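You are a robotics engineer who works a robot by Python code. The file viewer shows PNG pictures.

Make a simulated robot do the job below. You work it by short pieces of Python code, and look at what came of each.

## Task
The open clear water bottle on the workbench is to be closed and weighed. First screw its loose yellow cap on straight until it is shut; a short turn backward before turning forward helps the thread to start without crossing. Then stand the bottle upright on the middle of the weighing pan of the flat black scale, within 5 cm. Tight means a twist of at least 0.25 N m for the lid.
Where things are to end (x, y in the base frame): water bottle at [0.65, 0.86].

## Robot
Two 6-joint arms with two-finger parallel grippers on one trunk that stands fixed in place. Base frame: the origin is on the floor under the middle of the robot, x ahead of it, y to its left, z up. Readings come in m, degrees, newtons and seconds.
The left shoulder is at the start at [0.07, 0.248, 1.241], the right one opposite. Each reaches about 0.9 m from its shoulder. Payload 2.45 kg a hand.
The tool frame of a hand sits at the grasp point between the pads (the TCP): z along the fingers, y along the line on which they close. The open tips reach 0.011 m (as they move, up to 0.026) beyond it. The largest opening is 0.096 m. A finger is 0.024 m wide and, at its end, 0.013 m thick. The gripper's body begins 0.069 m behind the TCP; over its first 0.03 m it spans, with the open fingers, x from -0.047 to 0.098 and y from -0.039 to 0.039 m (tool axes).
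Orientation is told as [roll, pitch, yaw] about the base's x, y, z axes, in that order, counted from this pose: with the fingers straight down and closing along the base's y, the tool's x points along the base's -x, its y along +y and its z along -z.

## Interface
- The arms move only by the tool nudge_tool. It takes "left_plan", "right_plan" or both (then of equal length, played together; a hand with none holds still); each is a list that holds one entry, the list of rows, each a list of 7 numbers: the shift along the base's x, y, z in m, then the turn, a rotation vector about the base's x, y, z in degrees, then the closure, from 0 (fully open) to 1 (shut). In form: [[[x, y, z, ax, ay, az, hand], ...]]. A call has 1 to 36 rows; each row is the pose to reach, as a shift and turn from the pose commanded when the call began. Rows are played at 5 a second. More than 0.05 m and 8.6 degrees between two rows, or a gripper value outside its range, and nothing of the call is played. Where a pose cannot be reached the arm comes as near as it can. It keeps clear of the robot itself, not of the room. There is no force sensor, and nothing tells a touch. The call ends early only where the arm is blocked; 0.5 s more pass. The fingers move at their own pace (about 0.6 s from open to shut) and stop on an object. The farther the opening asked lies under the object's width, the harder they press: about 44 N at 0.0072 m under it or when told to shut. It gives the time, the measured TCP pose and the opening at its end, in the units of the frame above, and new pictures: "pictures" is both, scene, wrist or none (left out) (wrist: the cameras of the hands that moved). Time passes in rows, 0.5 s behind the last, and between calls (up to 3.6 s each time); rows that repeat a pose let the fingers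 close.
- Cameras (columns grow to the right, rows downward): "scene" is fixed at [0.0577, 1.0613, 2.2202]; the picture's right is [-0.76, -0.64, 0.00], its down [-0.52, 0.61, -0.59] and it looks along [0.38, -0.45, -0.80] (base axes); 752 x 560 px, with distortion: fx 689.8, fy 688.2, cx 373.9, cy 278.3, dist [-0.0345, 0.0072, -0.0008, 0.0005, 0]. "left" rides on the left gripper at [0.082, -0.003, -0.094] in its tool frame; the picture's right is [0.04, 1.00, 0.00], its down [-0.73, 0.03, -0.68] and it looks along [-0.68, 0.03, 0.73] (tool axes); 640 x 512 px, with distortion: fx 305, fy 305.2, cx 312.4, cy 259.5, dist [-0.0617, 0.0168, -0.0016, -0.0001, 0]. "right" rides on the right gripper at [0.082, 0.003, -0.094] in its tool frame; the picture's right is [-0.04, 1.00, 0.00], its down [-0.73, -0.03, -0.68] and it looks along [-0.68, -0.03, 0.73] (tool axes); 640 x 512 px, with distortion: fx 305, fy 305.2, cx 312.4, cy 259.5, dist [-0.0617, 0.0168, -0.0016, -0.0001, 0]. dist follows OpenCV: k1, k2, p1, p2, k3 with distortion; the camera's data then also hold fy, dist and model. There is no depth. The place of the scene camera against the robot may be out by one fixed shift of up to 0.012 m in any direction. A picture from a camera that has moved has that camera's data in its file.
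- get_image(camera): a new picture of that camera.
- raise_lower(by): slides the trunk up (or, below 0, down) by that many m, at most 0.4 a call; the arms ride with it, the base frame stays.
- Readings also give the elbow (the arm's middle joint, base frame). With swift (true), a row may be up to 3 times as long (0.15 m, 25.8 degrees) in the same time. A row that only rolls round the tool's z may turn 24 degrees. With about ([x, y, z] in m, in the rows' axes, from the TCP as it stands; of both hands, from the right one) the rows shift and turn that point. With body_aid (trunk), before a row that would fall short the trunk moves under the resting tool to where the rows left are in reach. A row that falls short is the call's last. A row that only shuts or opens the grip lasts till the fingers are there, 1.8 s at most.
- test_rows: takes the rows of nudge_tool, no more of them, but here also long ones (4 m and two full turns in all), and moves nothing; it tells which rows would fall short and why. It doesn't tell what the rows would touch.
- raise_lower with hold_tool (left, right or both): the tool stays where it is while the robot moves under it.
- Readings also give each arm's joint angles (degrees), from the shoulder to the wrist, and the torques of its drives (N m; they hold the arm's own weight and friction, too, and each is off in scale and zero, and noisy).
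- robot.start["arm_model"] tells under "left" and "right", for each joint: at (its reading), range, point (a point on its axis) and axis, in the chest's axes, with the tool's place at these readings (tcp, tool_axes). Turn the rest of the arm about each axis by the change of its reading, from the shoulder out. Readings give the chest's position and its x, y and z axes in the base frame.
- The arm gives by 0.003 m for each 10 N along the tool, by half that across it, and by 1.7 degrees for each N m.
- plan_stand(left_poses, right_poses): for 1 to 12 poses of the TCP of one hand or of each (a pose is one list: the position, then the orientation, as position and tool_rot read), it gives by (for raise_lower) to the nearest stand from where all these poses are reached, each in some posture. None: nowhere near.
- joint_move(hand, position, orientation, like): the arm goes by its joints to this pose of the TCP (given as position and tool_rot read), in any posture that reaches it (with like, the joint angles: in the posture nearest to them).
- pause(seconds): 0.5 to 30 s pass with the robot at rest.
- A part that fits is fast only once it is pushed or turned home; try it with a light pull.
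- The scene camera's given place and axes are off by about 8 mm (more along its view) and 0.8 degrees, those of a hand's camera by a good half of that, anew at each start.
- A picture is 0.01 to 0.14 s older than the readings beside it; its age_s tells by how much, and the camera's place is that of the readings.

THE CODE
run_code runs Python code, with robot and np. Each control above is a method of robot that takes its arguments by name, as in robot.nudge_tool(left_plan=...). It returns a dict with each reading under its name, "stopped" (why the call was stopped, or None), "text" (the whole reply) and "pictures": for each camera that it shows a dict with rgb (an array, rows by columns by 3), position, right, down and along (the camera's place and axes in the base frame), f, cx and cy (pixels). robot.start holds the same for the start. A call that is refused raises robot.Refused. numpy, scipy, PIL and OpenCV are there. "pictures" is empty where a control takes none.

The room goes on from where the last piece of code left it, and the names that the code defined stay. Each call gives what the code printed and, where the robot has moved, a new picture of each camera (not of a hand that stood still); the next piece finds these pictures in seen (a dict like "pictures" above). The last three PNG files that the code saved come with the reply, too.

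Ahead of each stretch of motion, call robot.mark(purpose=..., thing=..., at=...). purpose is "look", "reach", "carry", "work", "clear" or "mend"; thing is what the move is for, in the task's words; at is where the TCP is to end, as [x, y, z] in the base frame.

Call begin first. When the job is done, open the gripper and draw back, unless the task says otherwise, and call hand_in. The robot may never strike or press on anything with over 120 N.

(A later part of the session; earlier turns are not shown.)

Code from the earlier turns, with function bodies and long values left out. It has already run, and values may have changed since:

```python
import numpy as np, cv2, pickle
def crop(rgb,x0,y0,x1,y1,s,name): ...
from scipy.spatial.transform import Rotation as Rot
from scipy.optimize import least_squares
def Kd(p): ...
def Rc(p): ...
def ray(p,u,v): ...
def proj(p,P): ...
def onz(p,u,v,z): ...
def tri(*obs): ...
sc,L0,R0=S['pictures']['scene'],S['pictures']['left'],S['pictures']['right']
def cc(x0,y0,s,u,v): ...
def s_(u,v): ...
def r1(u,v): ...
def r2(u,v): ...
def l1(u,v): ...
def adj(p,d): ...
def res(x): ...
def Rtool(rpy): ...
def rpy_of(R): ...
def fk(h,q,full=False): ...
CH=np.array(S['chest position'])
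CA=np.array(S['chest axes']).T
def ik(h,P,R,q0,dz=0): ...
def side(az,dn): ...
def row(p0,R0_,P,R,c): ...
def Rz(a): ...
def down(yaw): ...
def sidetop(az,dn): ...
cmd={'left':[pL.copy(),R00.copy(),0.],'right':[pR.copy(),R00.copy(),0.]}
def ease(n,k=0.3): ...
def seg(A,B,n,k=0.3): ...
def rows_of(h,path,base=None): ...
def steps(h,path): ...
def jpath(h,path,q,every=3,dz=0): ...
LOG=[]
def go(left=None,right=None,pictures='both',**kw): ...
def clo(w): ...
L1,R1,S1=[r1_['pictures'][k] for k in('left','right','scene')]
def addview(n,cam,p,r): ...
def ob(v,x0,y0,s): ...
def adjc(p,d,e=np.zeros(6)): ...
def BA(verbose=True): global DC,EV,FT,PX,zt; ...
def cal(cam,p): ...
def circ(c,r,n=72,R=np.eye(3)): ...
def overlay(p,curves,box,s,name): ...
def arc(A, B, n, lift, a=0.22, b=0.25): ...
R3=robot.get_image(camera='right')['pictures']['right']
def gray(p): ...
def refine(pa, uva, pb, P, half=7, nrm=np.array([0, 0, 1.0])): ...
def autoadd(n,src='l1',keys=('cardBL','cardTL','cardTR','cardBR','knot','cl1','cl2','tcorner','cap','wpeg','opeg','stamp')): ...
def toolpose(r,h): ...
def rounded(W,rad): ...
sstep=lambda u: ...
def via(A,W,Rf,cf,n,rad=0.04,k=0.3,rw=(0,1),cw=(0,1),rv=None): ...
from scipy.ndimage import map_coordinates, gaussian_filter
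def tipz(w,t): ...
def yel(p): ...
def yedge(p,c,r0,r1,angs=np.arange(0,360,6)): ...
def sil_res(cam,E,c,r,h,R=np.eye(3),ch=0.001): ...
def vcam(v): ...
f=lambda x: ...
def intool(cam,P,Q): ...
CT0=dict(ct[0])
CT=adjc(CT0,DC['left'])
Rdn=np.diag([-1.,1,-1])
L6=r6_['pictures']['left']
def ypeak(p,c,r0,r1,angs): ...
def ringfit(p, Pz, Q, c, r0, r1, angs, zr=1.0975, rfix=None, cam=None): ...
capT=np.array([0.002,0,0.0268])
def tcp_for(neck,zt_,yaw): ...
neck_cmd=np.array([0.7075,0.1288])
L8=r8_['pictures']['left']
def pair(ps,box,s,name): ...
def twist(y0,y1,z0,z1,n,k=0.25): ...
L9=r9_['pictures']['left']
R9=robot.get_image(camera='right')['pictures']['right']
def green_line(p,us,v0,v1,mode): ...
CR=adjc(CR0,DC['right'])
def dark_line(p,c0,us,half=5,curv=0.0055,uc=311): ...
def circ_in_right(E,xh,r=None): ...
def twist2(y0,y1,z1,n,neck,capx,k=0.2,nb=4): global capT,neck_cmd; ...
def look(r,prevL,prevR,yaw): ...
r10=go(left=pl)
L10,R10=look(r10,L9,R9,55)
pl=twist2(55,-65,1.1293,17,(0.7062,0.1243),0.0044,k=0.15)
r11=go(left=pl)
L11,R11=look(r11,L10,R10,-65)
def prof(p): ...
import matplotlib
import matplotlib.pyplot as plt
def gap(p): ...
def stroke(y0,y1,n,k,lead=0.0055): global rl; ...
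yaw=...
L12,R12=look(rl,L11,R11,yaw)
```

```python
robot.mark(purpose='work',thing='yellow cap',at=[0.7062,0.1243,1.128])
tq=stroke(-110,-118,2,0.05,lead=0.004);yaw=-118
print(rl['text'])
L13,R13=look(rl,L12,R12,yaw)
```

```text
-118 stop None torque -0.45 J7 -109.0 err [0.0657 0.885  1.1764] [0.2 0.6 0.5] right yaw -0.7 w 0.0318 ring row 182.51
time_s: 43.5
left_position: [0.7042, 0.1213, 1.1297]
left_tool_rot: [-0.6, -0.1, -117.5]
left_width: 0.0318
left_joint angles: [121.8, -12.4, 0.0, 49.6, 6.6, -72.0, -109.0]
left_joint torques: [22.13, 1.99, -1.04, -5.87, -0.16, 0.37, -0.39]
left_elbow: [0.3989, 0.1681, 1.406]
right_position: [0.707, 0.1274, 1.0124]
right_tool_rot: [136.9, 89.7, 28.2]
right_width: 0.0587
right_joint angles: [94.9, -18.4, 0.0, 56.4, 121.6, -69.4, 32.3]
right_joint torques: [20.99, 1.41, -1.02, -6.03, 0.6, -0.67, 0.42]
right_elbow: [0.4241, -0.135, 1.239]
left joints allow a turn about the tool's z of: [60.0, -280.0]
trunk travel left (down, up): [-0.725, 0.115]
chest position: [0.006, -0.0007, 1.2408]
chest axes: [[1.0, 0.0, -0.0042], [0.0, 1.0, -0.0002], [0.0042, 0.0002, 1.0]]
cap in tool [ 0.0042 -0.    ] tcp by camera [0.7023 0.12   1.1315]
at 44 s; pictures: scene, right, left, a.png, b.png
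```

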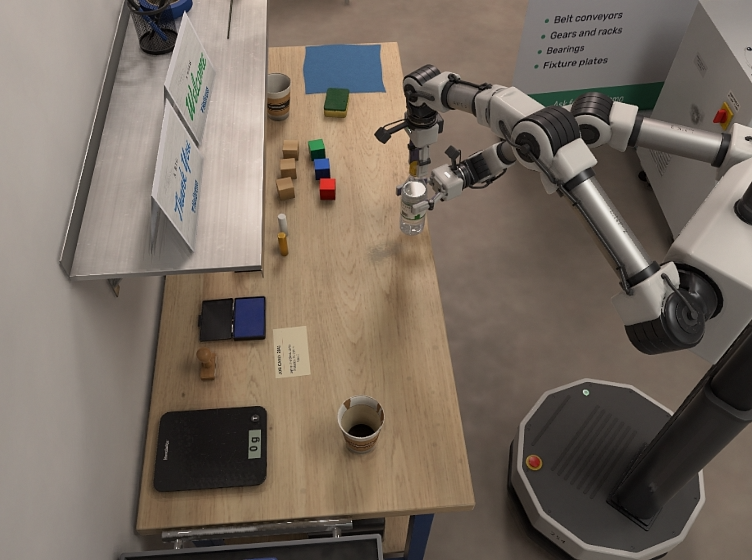

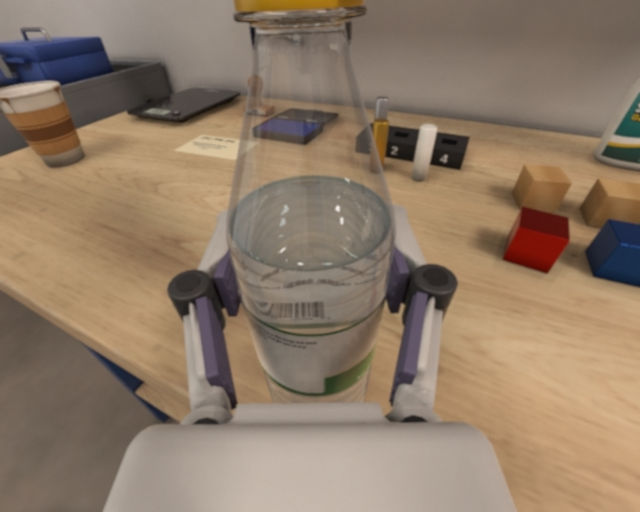

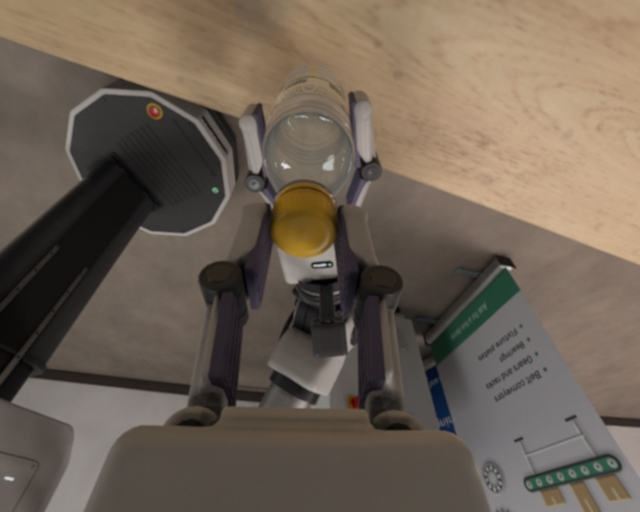

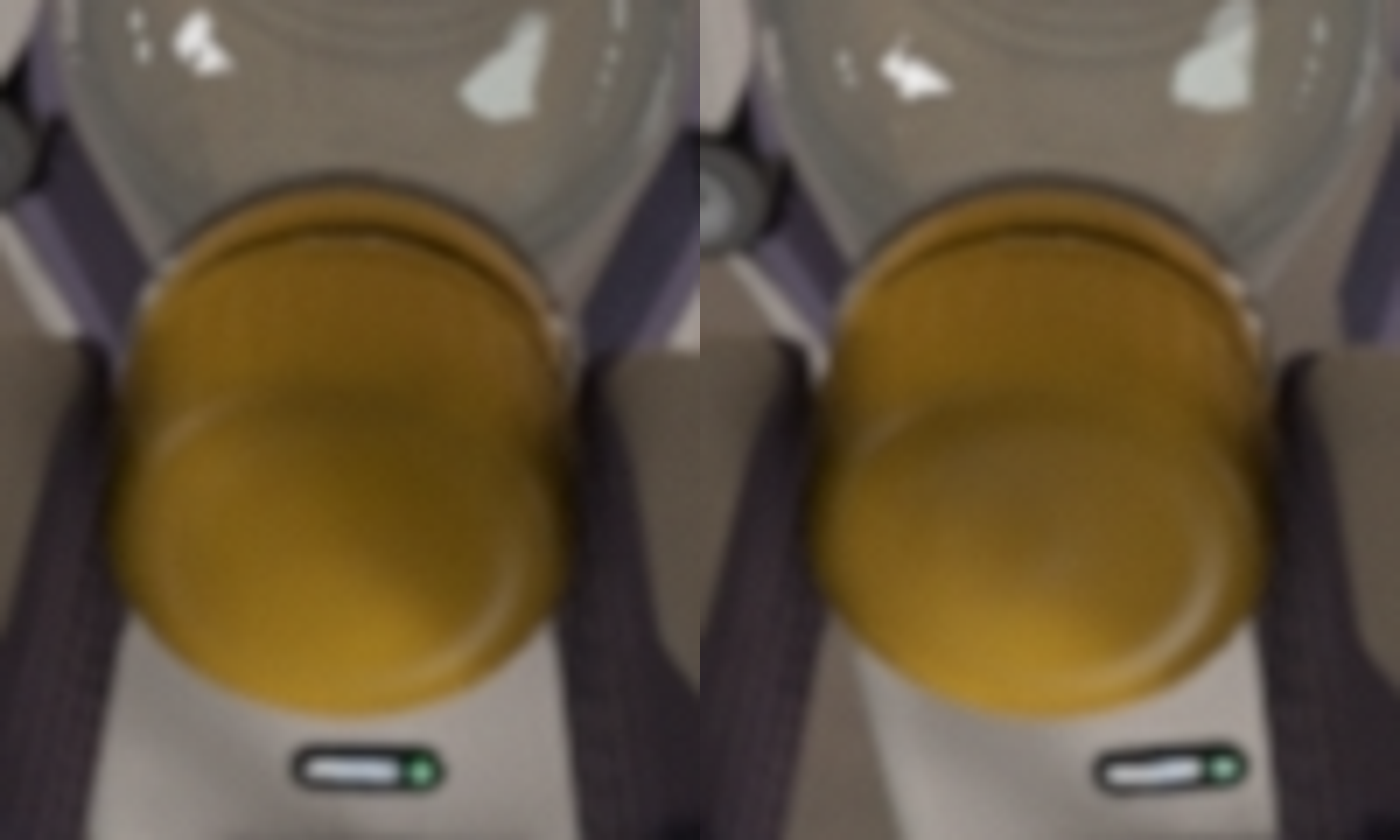

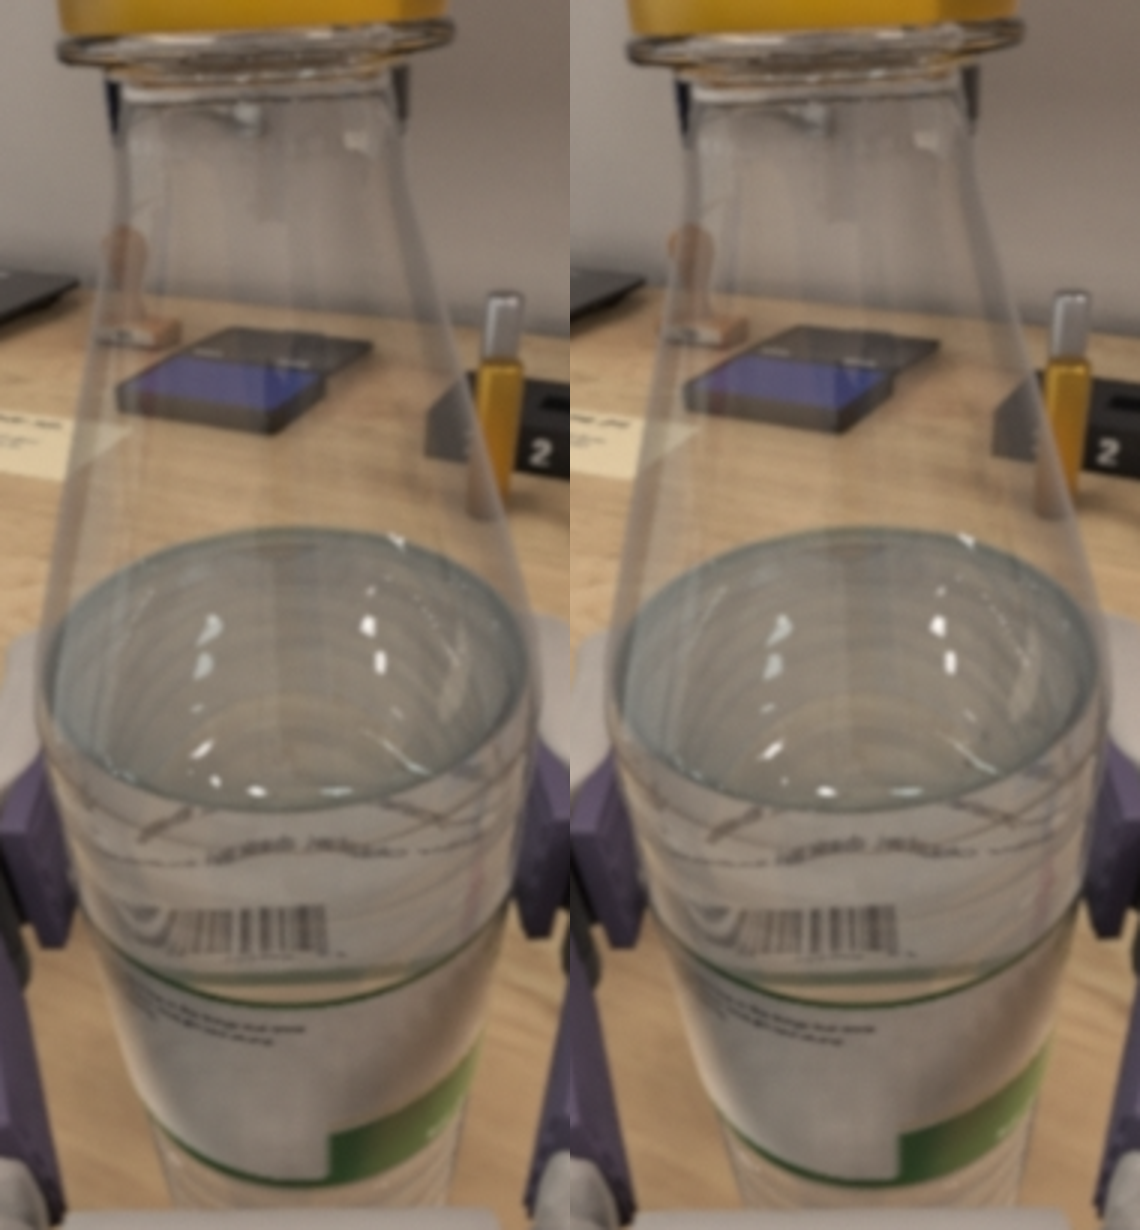

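```python
robot.mark(purpose='work',thing='yellow cap',at=[0.7062,0.1243,1.128])
tq=stroke(-118,-125,2,0.05,lead=0.004);yaw=-125
print(rl['left_joint torques'],rl['right_joint torques'])
L14,R14=look(rl,L13,R13,yaw)
```

```text
-125 stop None torque -0.49 J7 -115.6 err [-1.4763 -0.7957  0.4542] [0.3 0.4 0.9] right yaw -0.9 w 0.0318 ring row 182.68
[21.67, 1.82, -0.96, -6.57, -0.1, -0.09, -0.43] [19.75, 2.9, -1.33, -5.86, 0.35, -0.38, 0.61]
cap in tool [ 0.0041 -0.    ] tcp by camera [0.7006 0.1212 1.1317]
at 44 s; pictures: scene, left, a.png, b.png
```

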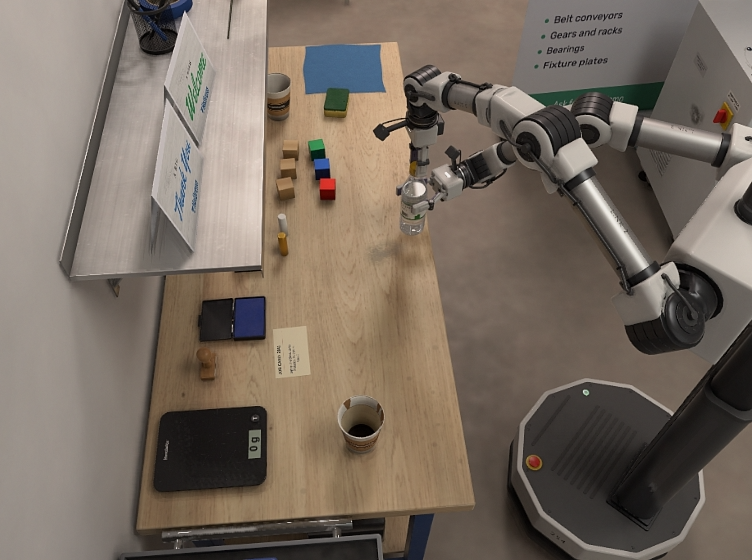

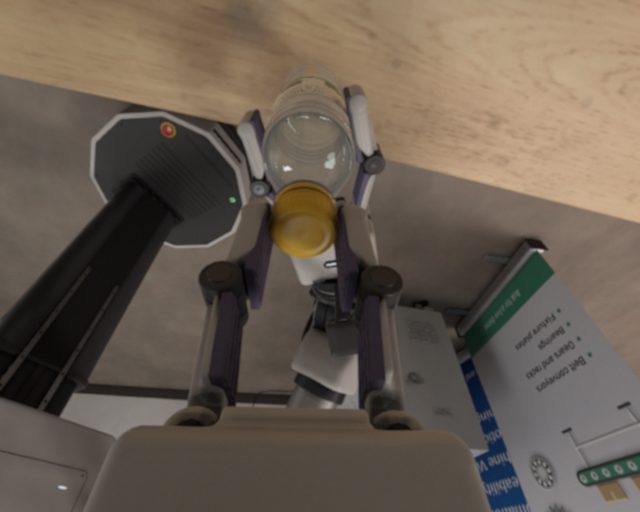

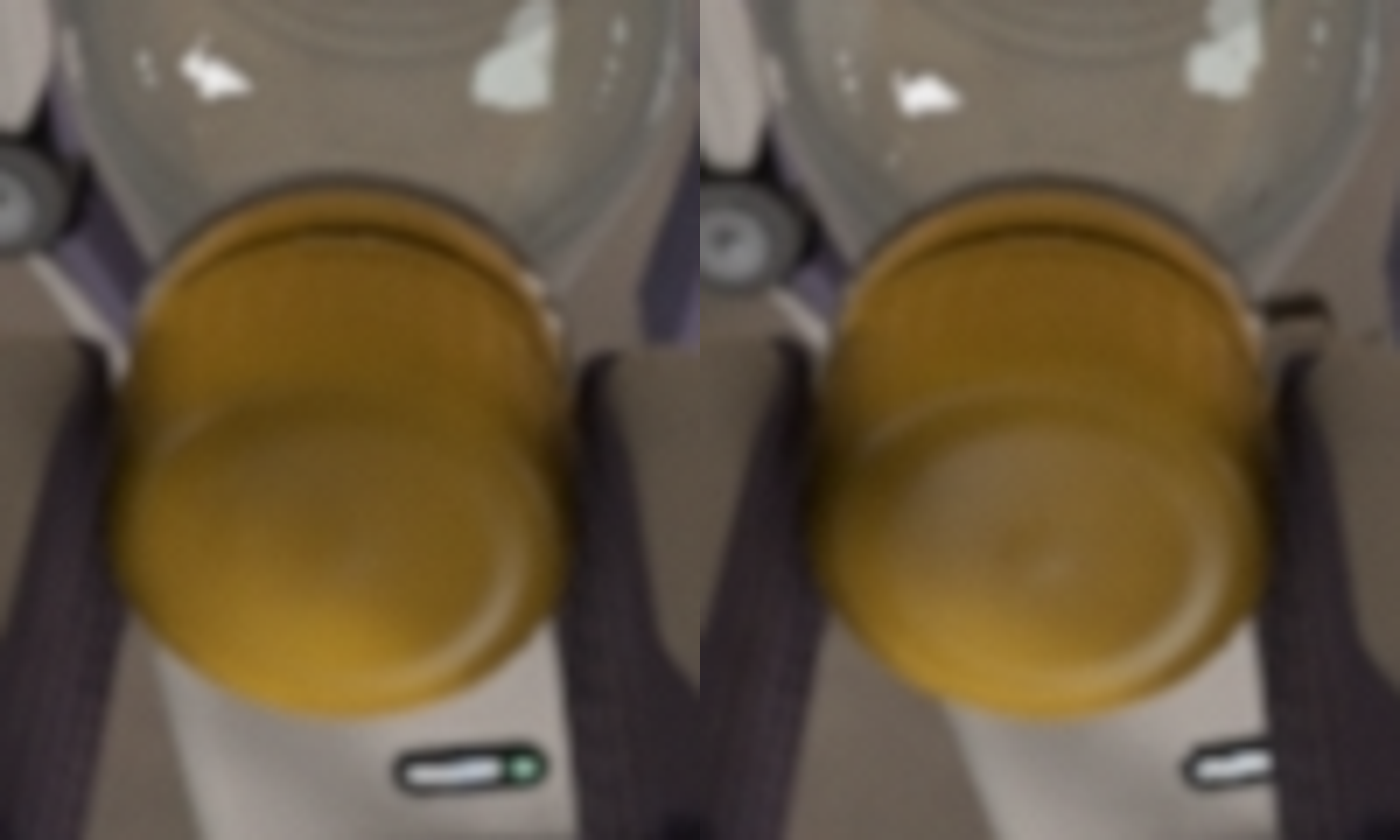

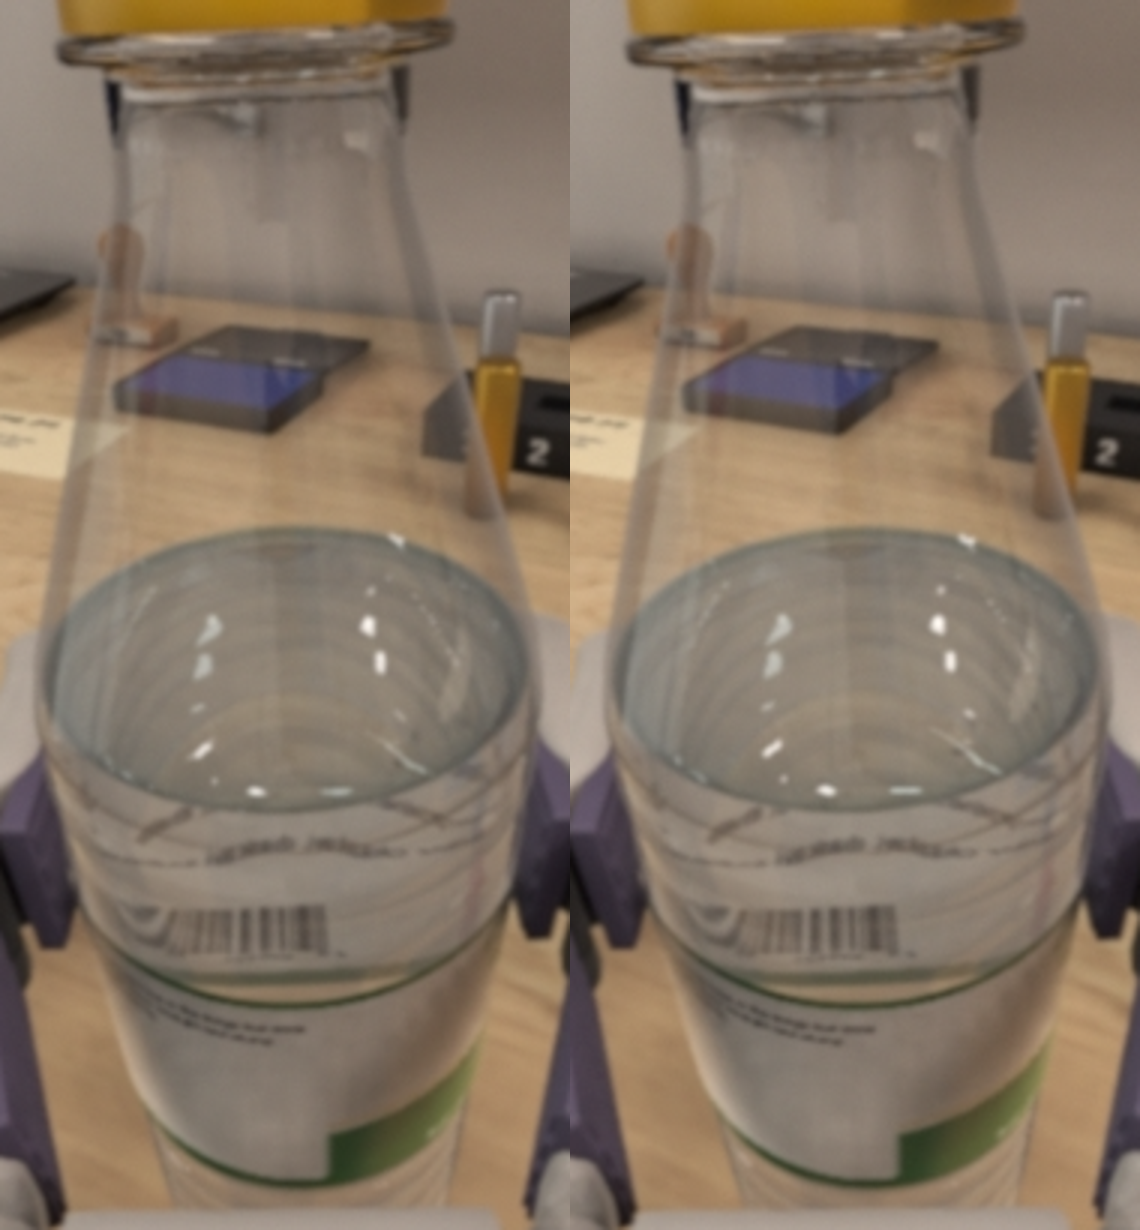

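```python
cr=cmd['right'];ap=cr[1][:,2]
tg=cr[0]-0.06*ap+[0,0,0.025]
pr=[[cr[0],cr[1],clo(0.066)],[cr[0],cr[1],clo(0.08)]]+via([cr[0],cr[1],clo(0.08)],[tg],cr[1],0.,7,k=0.4,cw=(0,0.4))
print(robot.test_rows(right_plan=[rows_of('right',pr)])['text'])
robot.mark(purpose='clear',thing='water bottle',at=tg.tolist())
r15=go(right=pr)
R15=r15['pictures']['right'];L15=robot.get_image(camera='left')['pictures']['left']
crop(R15['rgb'],245,0,365,100,10,'a.png');pair([L14,L15],(255,155,355,275),7,'b.png')
```

```text
every row is in reach
time_s: 47.5
left_position: [0.7024, 0.1198, 1.1285]
left_tool_rot: [-0.4, 0.1, -125.0]
left_width: 0.0318
left_joint angles: [122.2, -12.5, 0.0, 50.4, 6.7, -71.4, -116.6]
left_joint torques: [21.93, 3.46, -1.02, -6.09, 0.03, 0.34, -0.02]
left_elbow: [0.3974, 0.1649, 1.4091]
right_position: [0.6885, 0.073, 1.0375]
right_tool_rot: [-22.9, 89.8, -130.7]
right_width: 0.0954
right_joint angles: [102.5, -14.1, 0.0, 70.4, 118.8, -76.2, 28.9]
right_joint torques: [19.14, 2.93, -0.85, -4.52, 0.36, -0.76, 0.38]
right_elbow: [0.4354, -0.1549, 1.285]
right joints allow a turn about the tool's z of: [140.0, -200.0]
trunk travel left (down, up): [-0.725, 0.115]
chest position: [0.0063, -0.0009, 1.2408]
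chest axes: [[1.0, 0.0, -0.0045], [0.0, 1.0, 0.0], [0.0045, 0.0, 1.0]]
left err mm [-1.2763 -0.8957  0.0542] deg [0.3113 0.2703 0.0003]
right err mm [-0.5244  1.4164  0.7264] deg [-0.1514  0.1307  0.2   ]
at 48 s; pictures: scene, right, a.png, b.png
```

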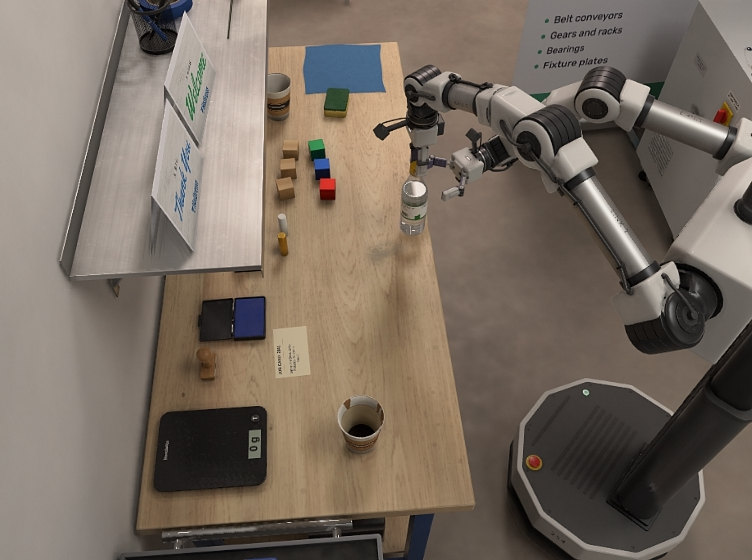

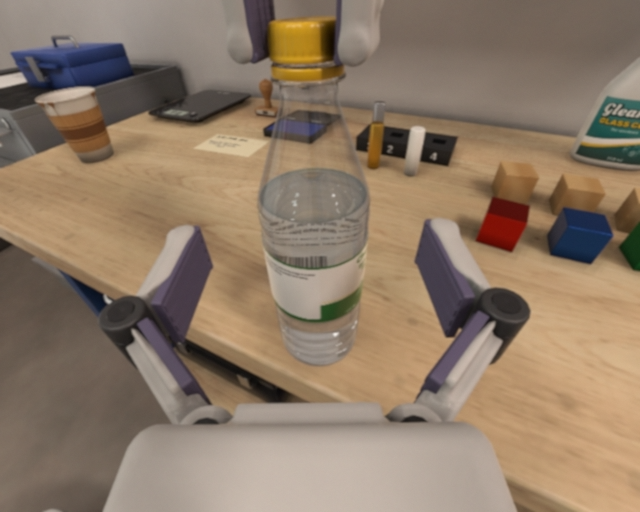

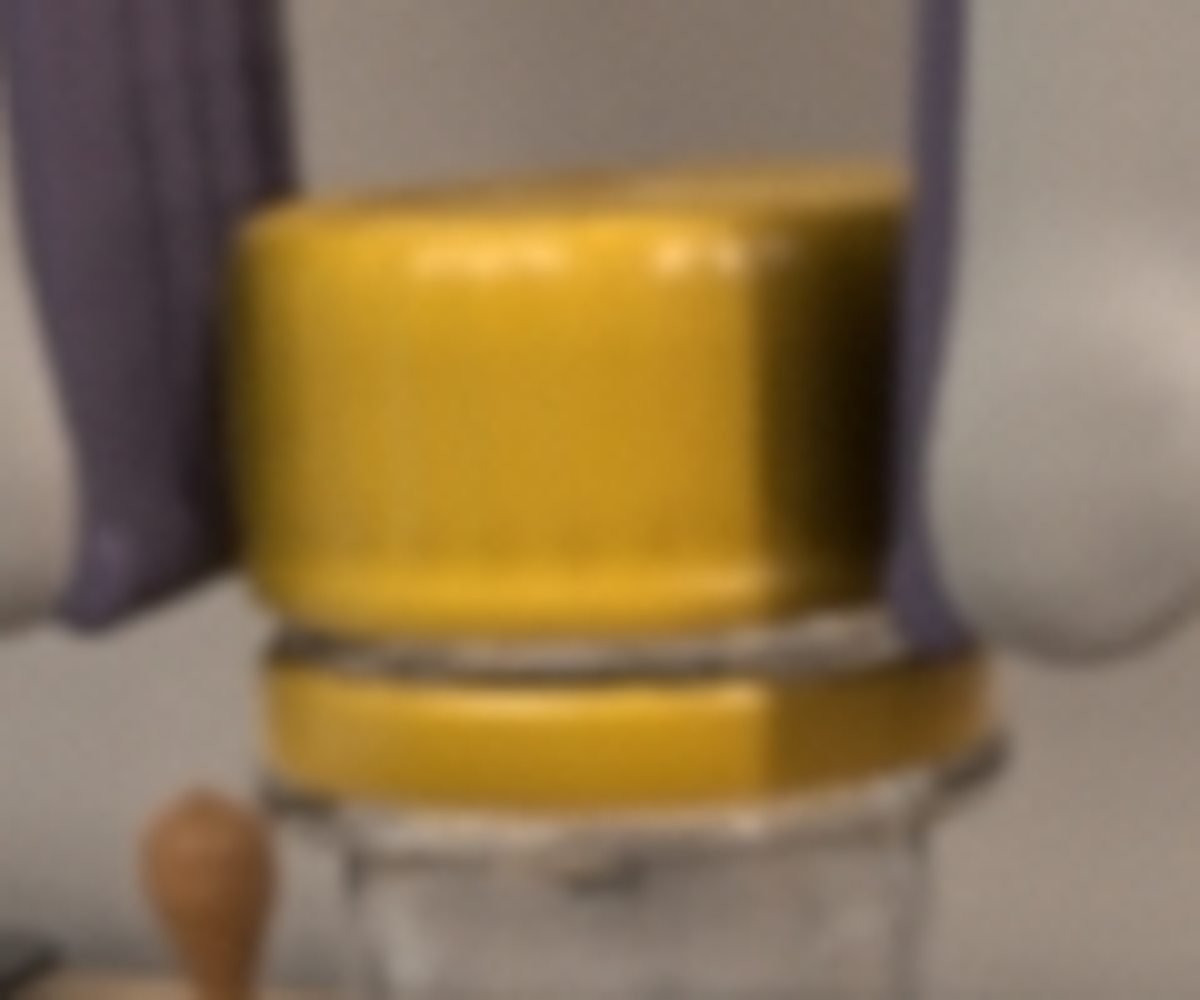

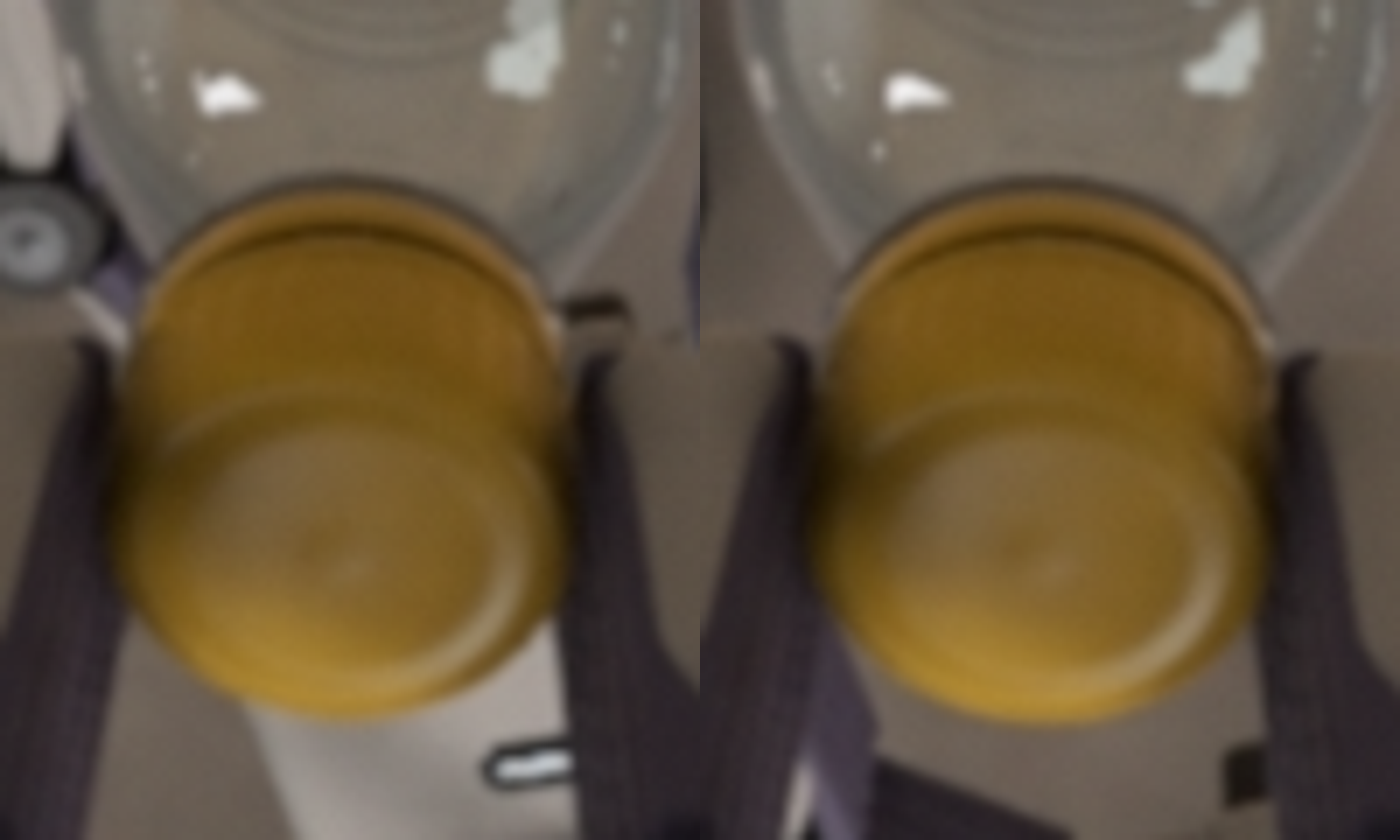

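```python
P15,Q15=toolpose(r15,'right')
ims=[R15['rgb'].astype(float)]+[robot.get_image(camera='right')['pictures']['right']['rgb'].astype(float) for _ in range(5)]
avg=np.mean(ims,0);Ravg={**R15,'rgb':avg.round().astype(np.uint8)}
Y=((avg[...,0]+avg[...,1])/2-avg[...,2])/(avg.sum(2)/3+5)
def edges(u,v0,v1,sign):
    vv=np.arange(v0,v1,0.05);y=map_coordinates(gaussian_filter(Y,(0.3,1.0)),[vv,0*vv+u],order=3);g=np.gradient(y)*sign;return vv[g.argmax()]
# axis from ring's two sides
o,d1=ray(CR,*cc(245,0,10,262,720));o,d2=ray(CR,*cc(245,0,10,995,690));ha=np.arccos(d1@d2)/2;dm=(d1+d2)/np.linalg.norm(d1+d2);ax=o+dm*0.015/np.sin(ha);print('ring centre in right tool',ax,P15+Q15@ax)
def oncyl(u,v,r=0.015):
    o,d=ray(CR,u,v);oc=o[1:]-ax[1:];a=d[1:]@d[1:];b=oc@d[1:];t=(-b-np.sqrt(max(b*b-a*(oc@oc-r*r),0)))/a;return o+t*d
rows=[]
for u in range(277,332,4):
    base=-0.0035*(u-298)**2
    cb=edges(u,60+base,66+base,-1);rt=edges(u,65+base,71.5+base,1);rb=edges(u,76+base,85+base,-1)
    p=[oncyl(u,v) for v in(cb,rt,rb)];rows.append([p[0][1]-ax[1],p[0][2]-ax[2],p[0][0],p[1][0],p[2][0]])
rows=np.array(rows)*1000;print(np.c_[rows,rows[:,2]-rows[:,3],rows[:,2]-rows[:,4]].round(2))
for j in(2,3,4): print(np.degrees(np.polyfit(rows[:,0],rows[:,j],1)[0]))
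crop(Ravg['rgb'],255,5,355,105,10,'a.png');crop(R1['rgb'],55,50,115,100,16,'b.png');crop(R3['rgb'],280,55,340,115,16,'c.png')
```

```text
ring centre in right tool [0.0614 0.0002 0.0487] [0.7037 0.1195 1.0987]
[[-11.15 -10.03  65.8   64.78  60.01   1.02   5.79]
 [ -9.5  -11.61  65.87  64.75  60.5    1.12   5.37]
 [ -7.9  -12.75  66.14  64.9   60.64   1.24   5.49]
 [ -6.35 -13.59  66.24  64.89  60.69   1.36   5.56]
 [ -4.85 -14.19  66.26  65.01  60.66   1.25   5.6 ]
 [ -3.37 -14.62  66.25  65.02  60.64   1.23   5.61]
 [ -1.9  -14.88  66.26  64.97  60.61   1.29   5.66]
 [ -0.44 -14.99  66.24  65.02  60.68   1.22   5.56]
 [  1.01 -14.97  66.25  65.03  60.72   1.22   5.54]
 [  2.47 -14.8   66.26  64.91  60.69   1.35   5.57]
 [  3.93 -14.48  66.3   64.96  60.67   1.34   5.63]
 [  5.4  -14.    66.39  64.75  60.72   1.65   5.67]
 [  6.88 -13.33  66.6   64.31  60.76   2.29   5.83]
 [  8.38 -12.44  66.67  64.29  60.79   2.38   5.88]]
1.8775047638871767
-1.03208940574152
1.211063532248659
at 48 s; pictures: a.png, b.png, c.png
```

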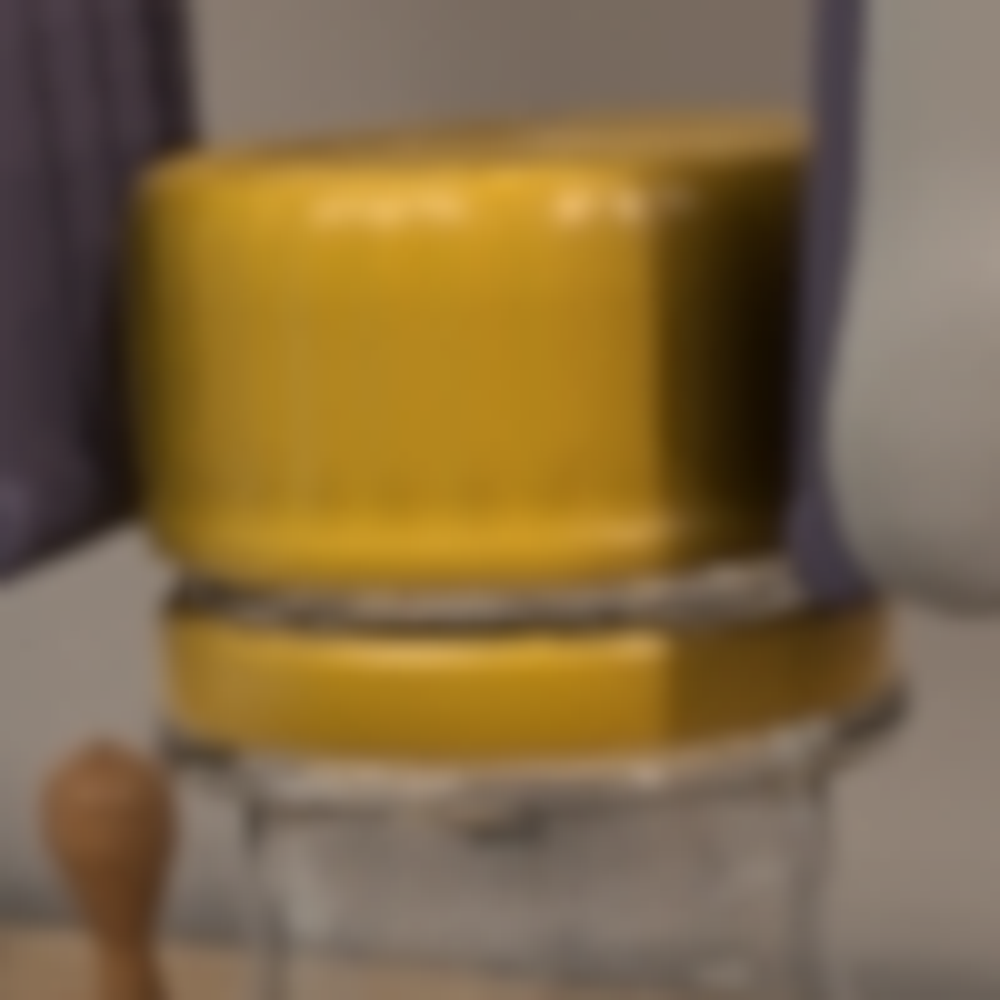

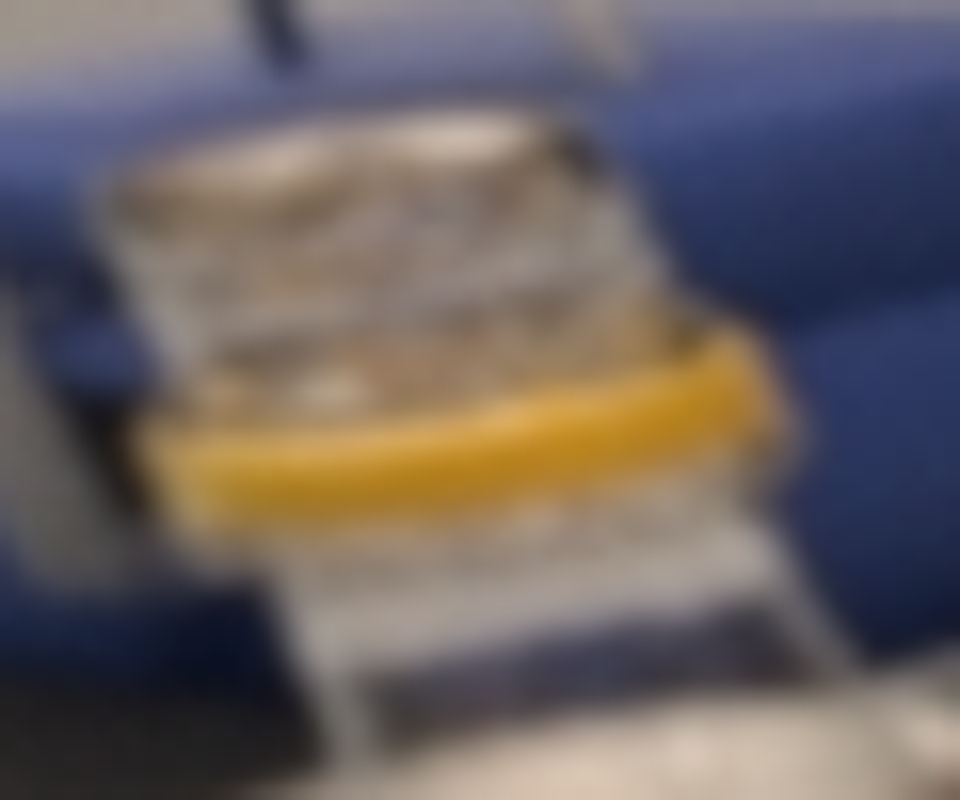

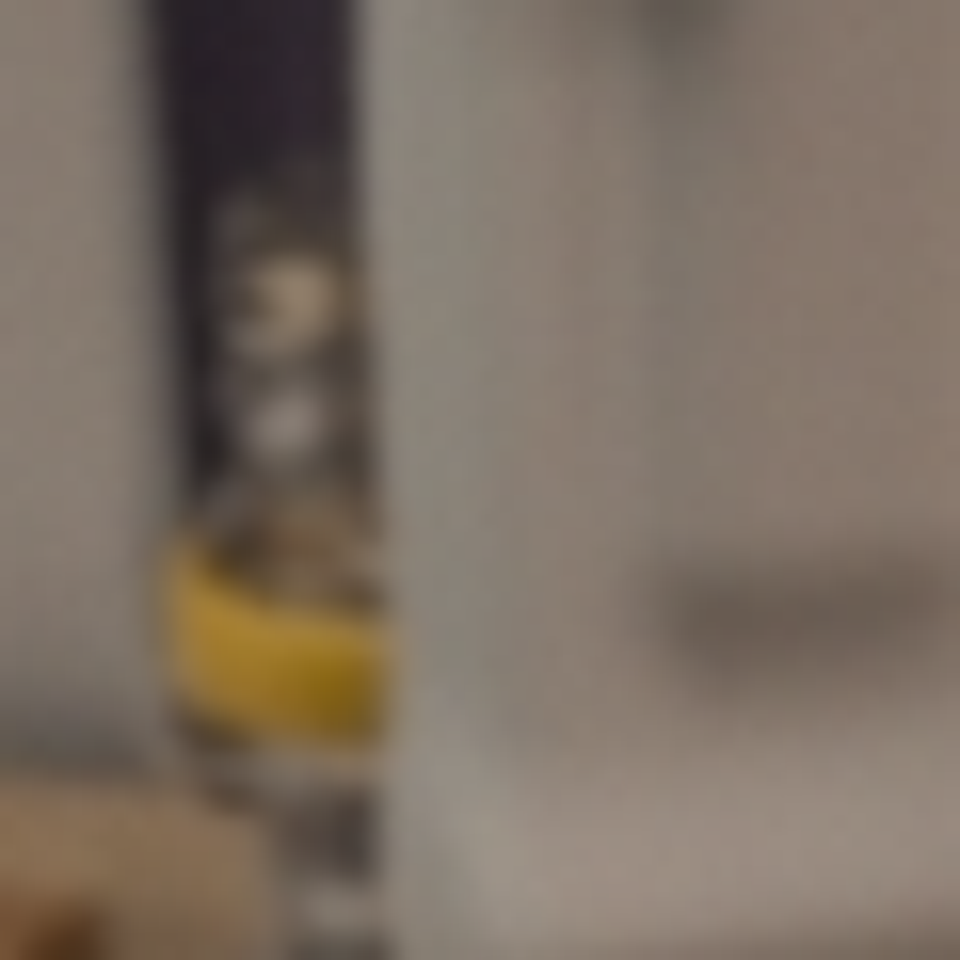

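```python
BT=np.array([0.7048,0.123])
s2=cal('scene',sc)
# scale height from scene + left view 6
c6l=vcam('l6')
print('display',tri((s2,*cc(130,310,4,498,537)),(c6l,586,319.5)))
for zz in(0.915,0.92): print(zz,[onz(s2,*cc(130,310,4,*uv),zz) for uv in[(122,410),(547,382),(547,695),(93,722),(325,552)]])
print('cup rim',tri((s2,*cc(130,310,4,925,430)),(vcam('r6'),32,88)))
print('shelf',[onz(s2,*uv,1.35) for uv in[(262,270),(70,277)]])
for az in(-30,-15,0,10,20):
    print('pick',az,ik('left',np.array([*BT,1.015]),side(az,10),[130,-10,0,100,0,50,0])[0].round(0),ik('left',np.array([*BT,1.015])-0.1*side(az,10)[:,2],side(az,10),[130,-10,0,100,0,50,0])[0].round(0))
for az in(20,30,38,46):
  for dn in(5,10,15):
    print('scale',az,dn,[np.round(v,0) for v in ik('left',np.array([0.645,0.855,1.035]),side(az,dn),[110,50,0,40,-10,30,0])])
crop(L6['rgb'],490,290,640,390,8,'a.png')
```

```text
display (array([0.578 , 0.789 , 0.9188]), [0.0001, 0.0001])
0.915 [array([0.7764, 0.8663, 0.915 ]), array([0.6218, 0.7122, 0.915 ]), array([0.5029, 0.8293, 0.915 ]), array([0.6587, 0.9813, 0.915 ]), array([0.6391, 0.85  , 0.915 ])]
0.92 [array([0.7736, 0.867 , 0.92  ]), array([0.6196, 0.7136, 0.92  ]), array([0.5012, 0.8302, 0.92  ]), array([0.6564, 0.9816, 0.92  ]), array([0.6368, 0.8508, 0.92  ])]
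cup rim (array([0.4287, 0.6381, 1.0073]), [0.0019, 0.0019])
shelf [array([0.6039, 0.6676, 1.35  ]), array([0.8235, 0.8744, 1.35  ])]
pick -30 [112.  -4.   0. 100. -28.  70.   7.] [117.   6.   0. 119. -35.  80.  -3.]
pick -15 [113. -12.   0. 103.  -4.  71.   6.] [117. -12.   0. 124.  -5.  88.   5.]
pick 0 [113. -22.   0. 102.  19.  68.   5.] [117. -23.   0. 123.  13.  85.  13.]
pick 10 [113. -23.   0. 100.  28.  67.   3.] [116. -23.   0. 120.  15.  85.  13.]
pick 20 [111. -23.   0.  97.  35.  66.   1.] [115. -23.   0. 117.  18.  84.  14.]
scale 20 5 [array([ 85.,  54.,   0.,  28., -55.,  43.,  48.]), np.float64(0.0)]
scale 20 10 [array([ 89.,  55.,   0.,  31., -64.,  39.,  51.]), np.float64(0.0)]
scale 20 15 [array([ 93.,  55.,   0.,  32., -74.,  35.,  58.]), np.float64(0.0)]
scale 30 5 [array([ 94.,  53.,   0.,  41., -38.,  39.,  26.]), np.float64(0.0)]
scale 30 10 [array([ 98.,  54.,   0.,  43., -44.,  33.,  28.]), np.float64(0.0)]
scale 30 15 [array([101.,  54.,   0.,  43., -51.,  27.,  33.]), np.float64(0.0)]
scale 38 5 [array([ 97.,  51.,   0.,  46., -21.,  37.,  11.]), np.float64(0.0)]
scale 38 10 [array([100.,  52.,   0.,  47., -24.,  31.,  10.]), np.float64(0.0)]
scale 38 15 [array([103.,  53.,   0.,  48., -26.,  24.,  10.]), np.float64(0.0)]
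scale 46 5 [array([97., 49.,  0., 48., -4., 38., -3.]), np.float64(0.0)]
scale 46 10 [array([101.,  50.,   0.,  49.,  -3.,  32.,  -6.]), np.float64(0.0)]
scale 46 15 [array([103.,  50.,   0.,  49.,  -2.,  25.,  -9.]), np.float64(0.0)]
at 48 s; pictures: a.png
```

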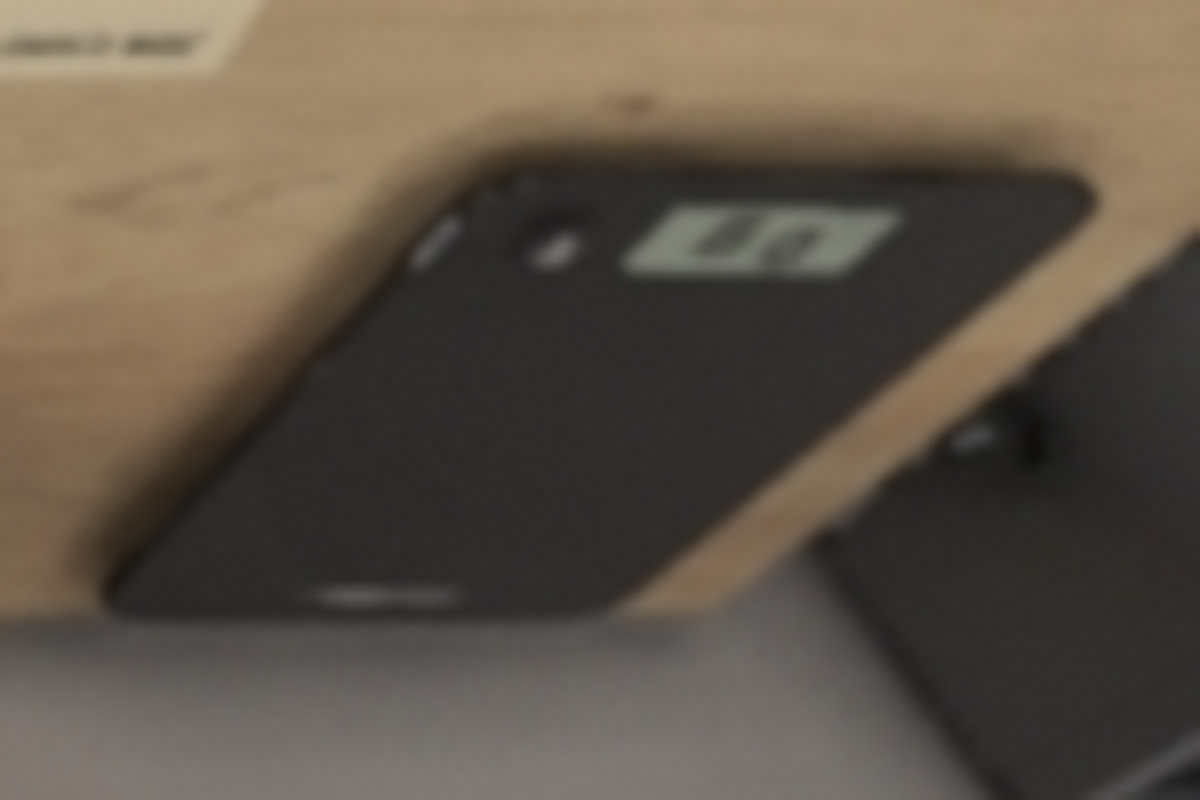

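```python
AZP,DN=-13,15
Rg=side(AZP,DN);G0=np.array([*BT,1.015]);PRE=G0-0.075*Rg[:,2]
cl=cmd['left'];q0=ik('left',cl[0],cl[1],r15['left_joint angles'])[0];q1=ik('left',PRE,Rg,[117,-12,0,120,0,80,0])[0];print(q0.round(1),q1.round(1))
def wrist_path(P,w,qs):
    ch=CH+[0.005,0,-0.002]
    def f(x):
        return (CA@fk('left',[x[0],x[1],0,x[2],*w])[0]+ch-P)*1000
    o=least_squares(f,[qs[0],qs[1],qs[3]]);q=np.array([o.x[0],o.x[1],0,o.x[2],*w]);return q,CA@fk('left',q)[1]
def hand_pts(w):
    t=tipz(w,FT[1:]);P=[]
    for sx in(-.012,.012):
        for sy in(-1,1):
            for y,z in((w/2,t),(w/2+.013,t),(w/2,t-.022),(w/2,t-.045),(w/2+.022,t-.045)): P.append([sx,sy*y,z])
    for x in(-.047,0,.047):
        for y in(-.039,0,.039): P.append([x,y,-.069])
    for y in(-.02,.02): P+=[[.098,y,-.069],[.07,y,-.069],[.1,y,-.11]]
    return np.array(P)
def bottle_clear(P,R,w,b=BT,z0=0.9):
    X=P+hand_pts(w)@R.T;zz=np.linspace(0,0.216,109);rr=np.interp(zz,[0,.14,.19,.216],[.031,.031,.016,.016])
    r=np.linalg.norm(X[:,:2]-b,axis=1);d=np.sqrt(np.clip(r[:,None]-rr,0,None)**2+(X[:,2:]-z0-zz)**2).min();return d,X[:,2].min()
n=27
pos=via(cl,[[*cl[0][:2],1.165],[0.635,0.14,1.15],PRE],Rg,0,n,rad=[0.025,0.06],k=0.2)
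pl=[[cl[0],cl[1],clo(0.04)],[cl[0],cl[1],clo(0.055)]];q=q0
tt=np.arange(1,n+1)/n
def eas(t,a,b,k=0.25):
    e=np.r_[0,ease(200,k)];return np.interp(np.clip((t-a)/(b-a),0,1),np.linspace(0,1,201),e)
for t,(P,_,_) in zip(tt,pos):
    w=[q0[4]+(q1[4]-q0[4])*eas(t,0.1,1),q0[5]+(q1[5]-q0[5])*eas(t,0.12,1,0.2),q0[6]+(q1[6]-q0[6])*eas(t,0.0,0.85,0.2)]
    q,R=wrist_path(P,w,q);U,_,Vt=np.linalg.svd(R);R=U@Vt;wd=0.055+(0.096-0.055)*sstep((t-0.5)/0.4)
    pl.append([P,R,clo(wd)]);print(P,q.round(0),np.round(bottle_clear(P,R,wd),3))
pl[-1][1]=Rg
cr=cmd['right'];tg=cr[0]-0.15*cr[1][:,2]+[0,0,0.03]
pr=seg(cr,[tg,cr[1],0.],12,0.35);pr+=[pr[-1]]*(len(pl)-len(pr))
print(steps('left',pl),steps('right',pr));print(robot.test_rows(left_plan=[rows_of('left',pl)],right_plan=[rows_of('right',pr)])['text'])
```

```text
[ 121.9  -12.3    0.    50.3    6.8  -71.1 -116.7] [120.5 -15.    0.  120.2  -2.   75.7   7.8]
[0.7037 0.1207 1.1297] [ 122.  -12.    0.   50.    7.  -71. -116.] [0.013 1.105]
[0.7037 0.1207 1.1334] [ 122.  -12.    0.   50.    7.  -71. -113.] [0.013 1.109]
[0.7037 0.1207 1.1391] [ 123.  -12.    0.   51.    7.  -71. -108.] [0.013 1.114]
[0.7032 0.1208 1.1465] [ 124.  -13.    0.   52.    7.  -70. -102.] [0.014 1.121]
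[0.7005 0.1216 1.1543] [127. -13.   0.  55.   7. -68. -96.] [0.019 1.127]
[0.6941 0.1234 1.1596] [130. -14.   0.  61.   6. -63. -89.] [0.023 1.131]
[0.6859 0.1257 1.1607] [134. -15.   0.  68.   6. -56. -83.] [0.024 1.129]
[0.6777 0.128  1.1593] [137. -16.   0.  75.   5. -49. -76.] [0.025 1.125]
[0.6695 0.1303 1.1575] [140. -18.   0.  81.   5. -42. -70.] [0.026 1.121]
[0.6616 0.1325 1.1549] [142. -20.   0.  87.   5. -35. -64.] [0.026 1.116]
[0.6544 0.1345 1.1505] [144. -22.   0.  93.   4. -27. -57.] [0.025 1.11 ]
[0.6484 0.1362 1.1445] [146. -23.   0.  97.   4. -20. -51.] [0.024 1.102]
[0.6437 0.1374 1.1373] [146. -25.   0. 102.   3. -13. -45.] [0.023 1.093]
[0.6403 0.1383 1.1294] [146. -26.   0. 106.   3.  -6. -38.] [0.022 1.084]
[0.6379 0.139  1.1211] [146. -27.   0. 109.   2.   1. -32.] [0.024 1.075]
[0.6362 0.1394 1.1126] [145. -27.   0. 112.   2.   9. -26.] [0.026 1.066]
[0.6352 0.1396 1.104 ] [144. -26.   0. 114.   1.  16. -19.] [0.031 1.058]
[0.6347 0.1396 1.0954] [142. -25.   0. 116.   1.  23. -13.] [0.036 1.052]
[0.6346 0.1396 1.0867] [140. -24.   0. 118.   1.  30.  -7.] [0.041 1.047]
[0.6345 0.1396 1.078 ] [138. -23.   0. 119.   0.  38.  -1.] [0.042 1.036]
[0.6345 0.1395 1.0694] [135. -21.   0. 120.  -0.  45.   4.] [0.043 1.02 ]
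[0.6344 0.1395 1.0607] [132. -20.   0. 121.  -1.  52.   7.] [0.044 1.005]
[0.6343 0.1394 1.0524] [129. -18.   0. 121.  -1.  59.   8.] [0.045 0.99 ]
[0.6343 0.1394 1.045 ] [126. -17.   0. 121.  -2.  66.   8.] [0.045 0.977]
[0.6342 0.1393 1.0393] [123. -16.   0. 121.  -2.  71.   8.] [0.045 0.967]
[0.6342 0.1393 1.0356] [121. -15.   0. 120.  -2.  74.   8.] [0.045 0.96 ]
[0.6342 0.1393 1.0344] [121. -15.   0. 120.  -2.  76.   8.] [0.045 0.958]
(np.float64(0.008669393857478518), np.float64(8.05275243796442)) (np.float64(0.017096262650496675), np.float64(0.0))
left hand would fall short: row 11, 12, 13, 14, 15, 16, 17, 18, 19, 20, 21, 22, 23, 24, 25, 26, 27, 28, 29 (row 11: the arm would meet the robot's body; short by 0.008 m and 7.0 degrees; another posture of the arm reaches the last pose; with body_aid the robot looks for a place from which the rows are in reach)
at 48 s; pictures: scene
```

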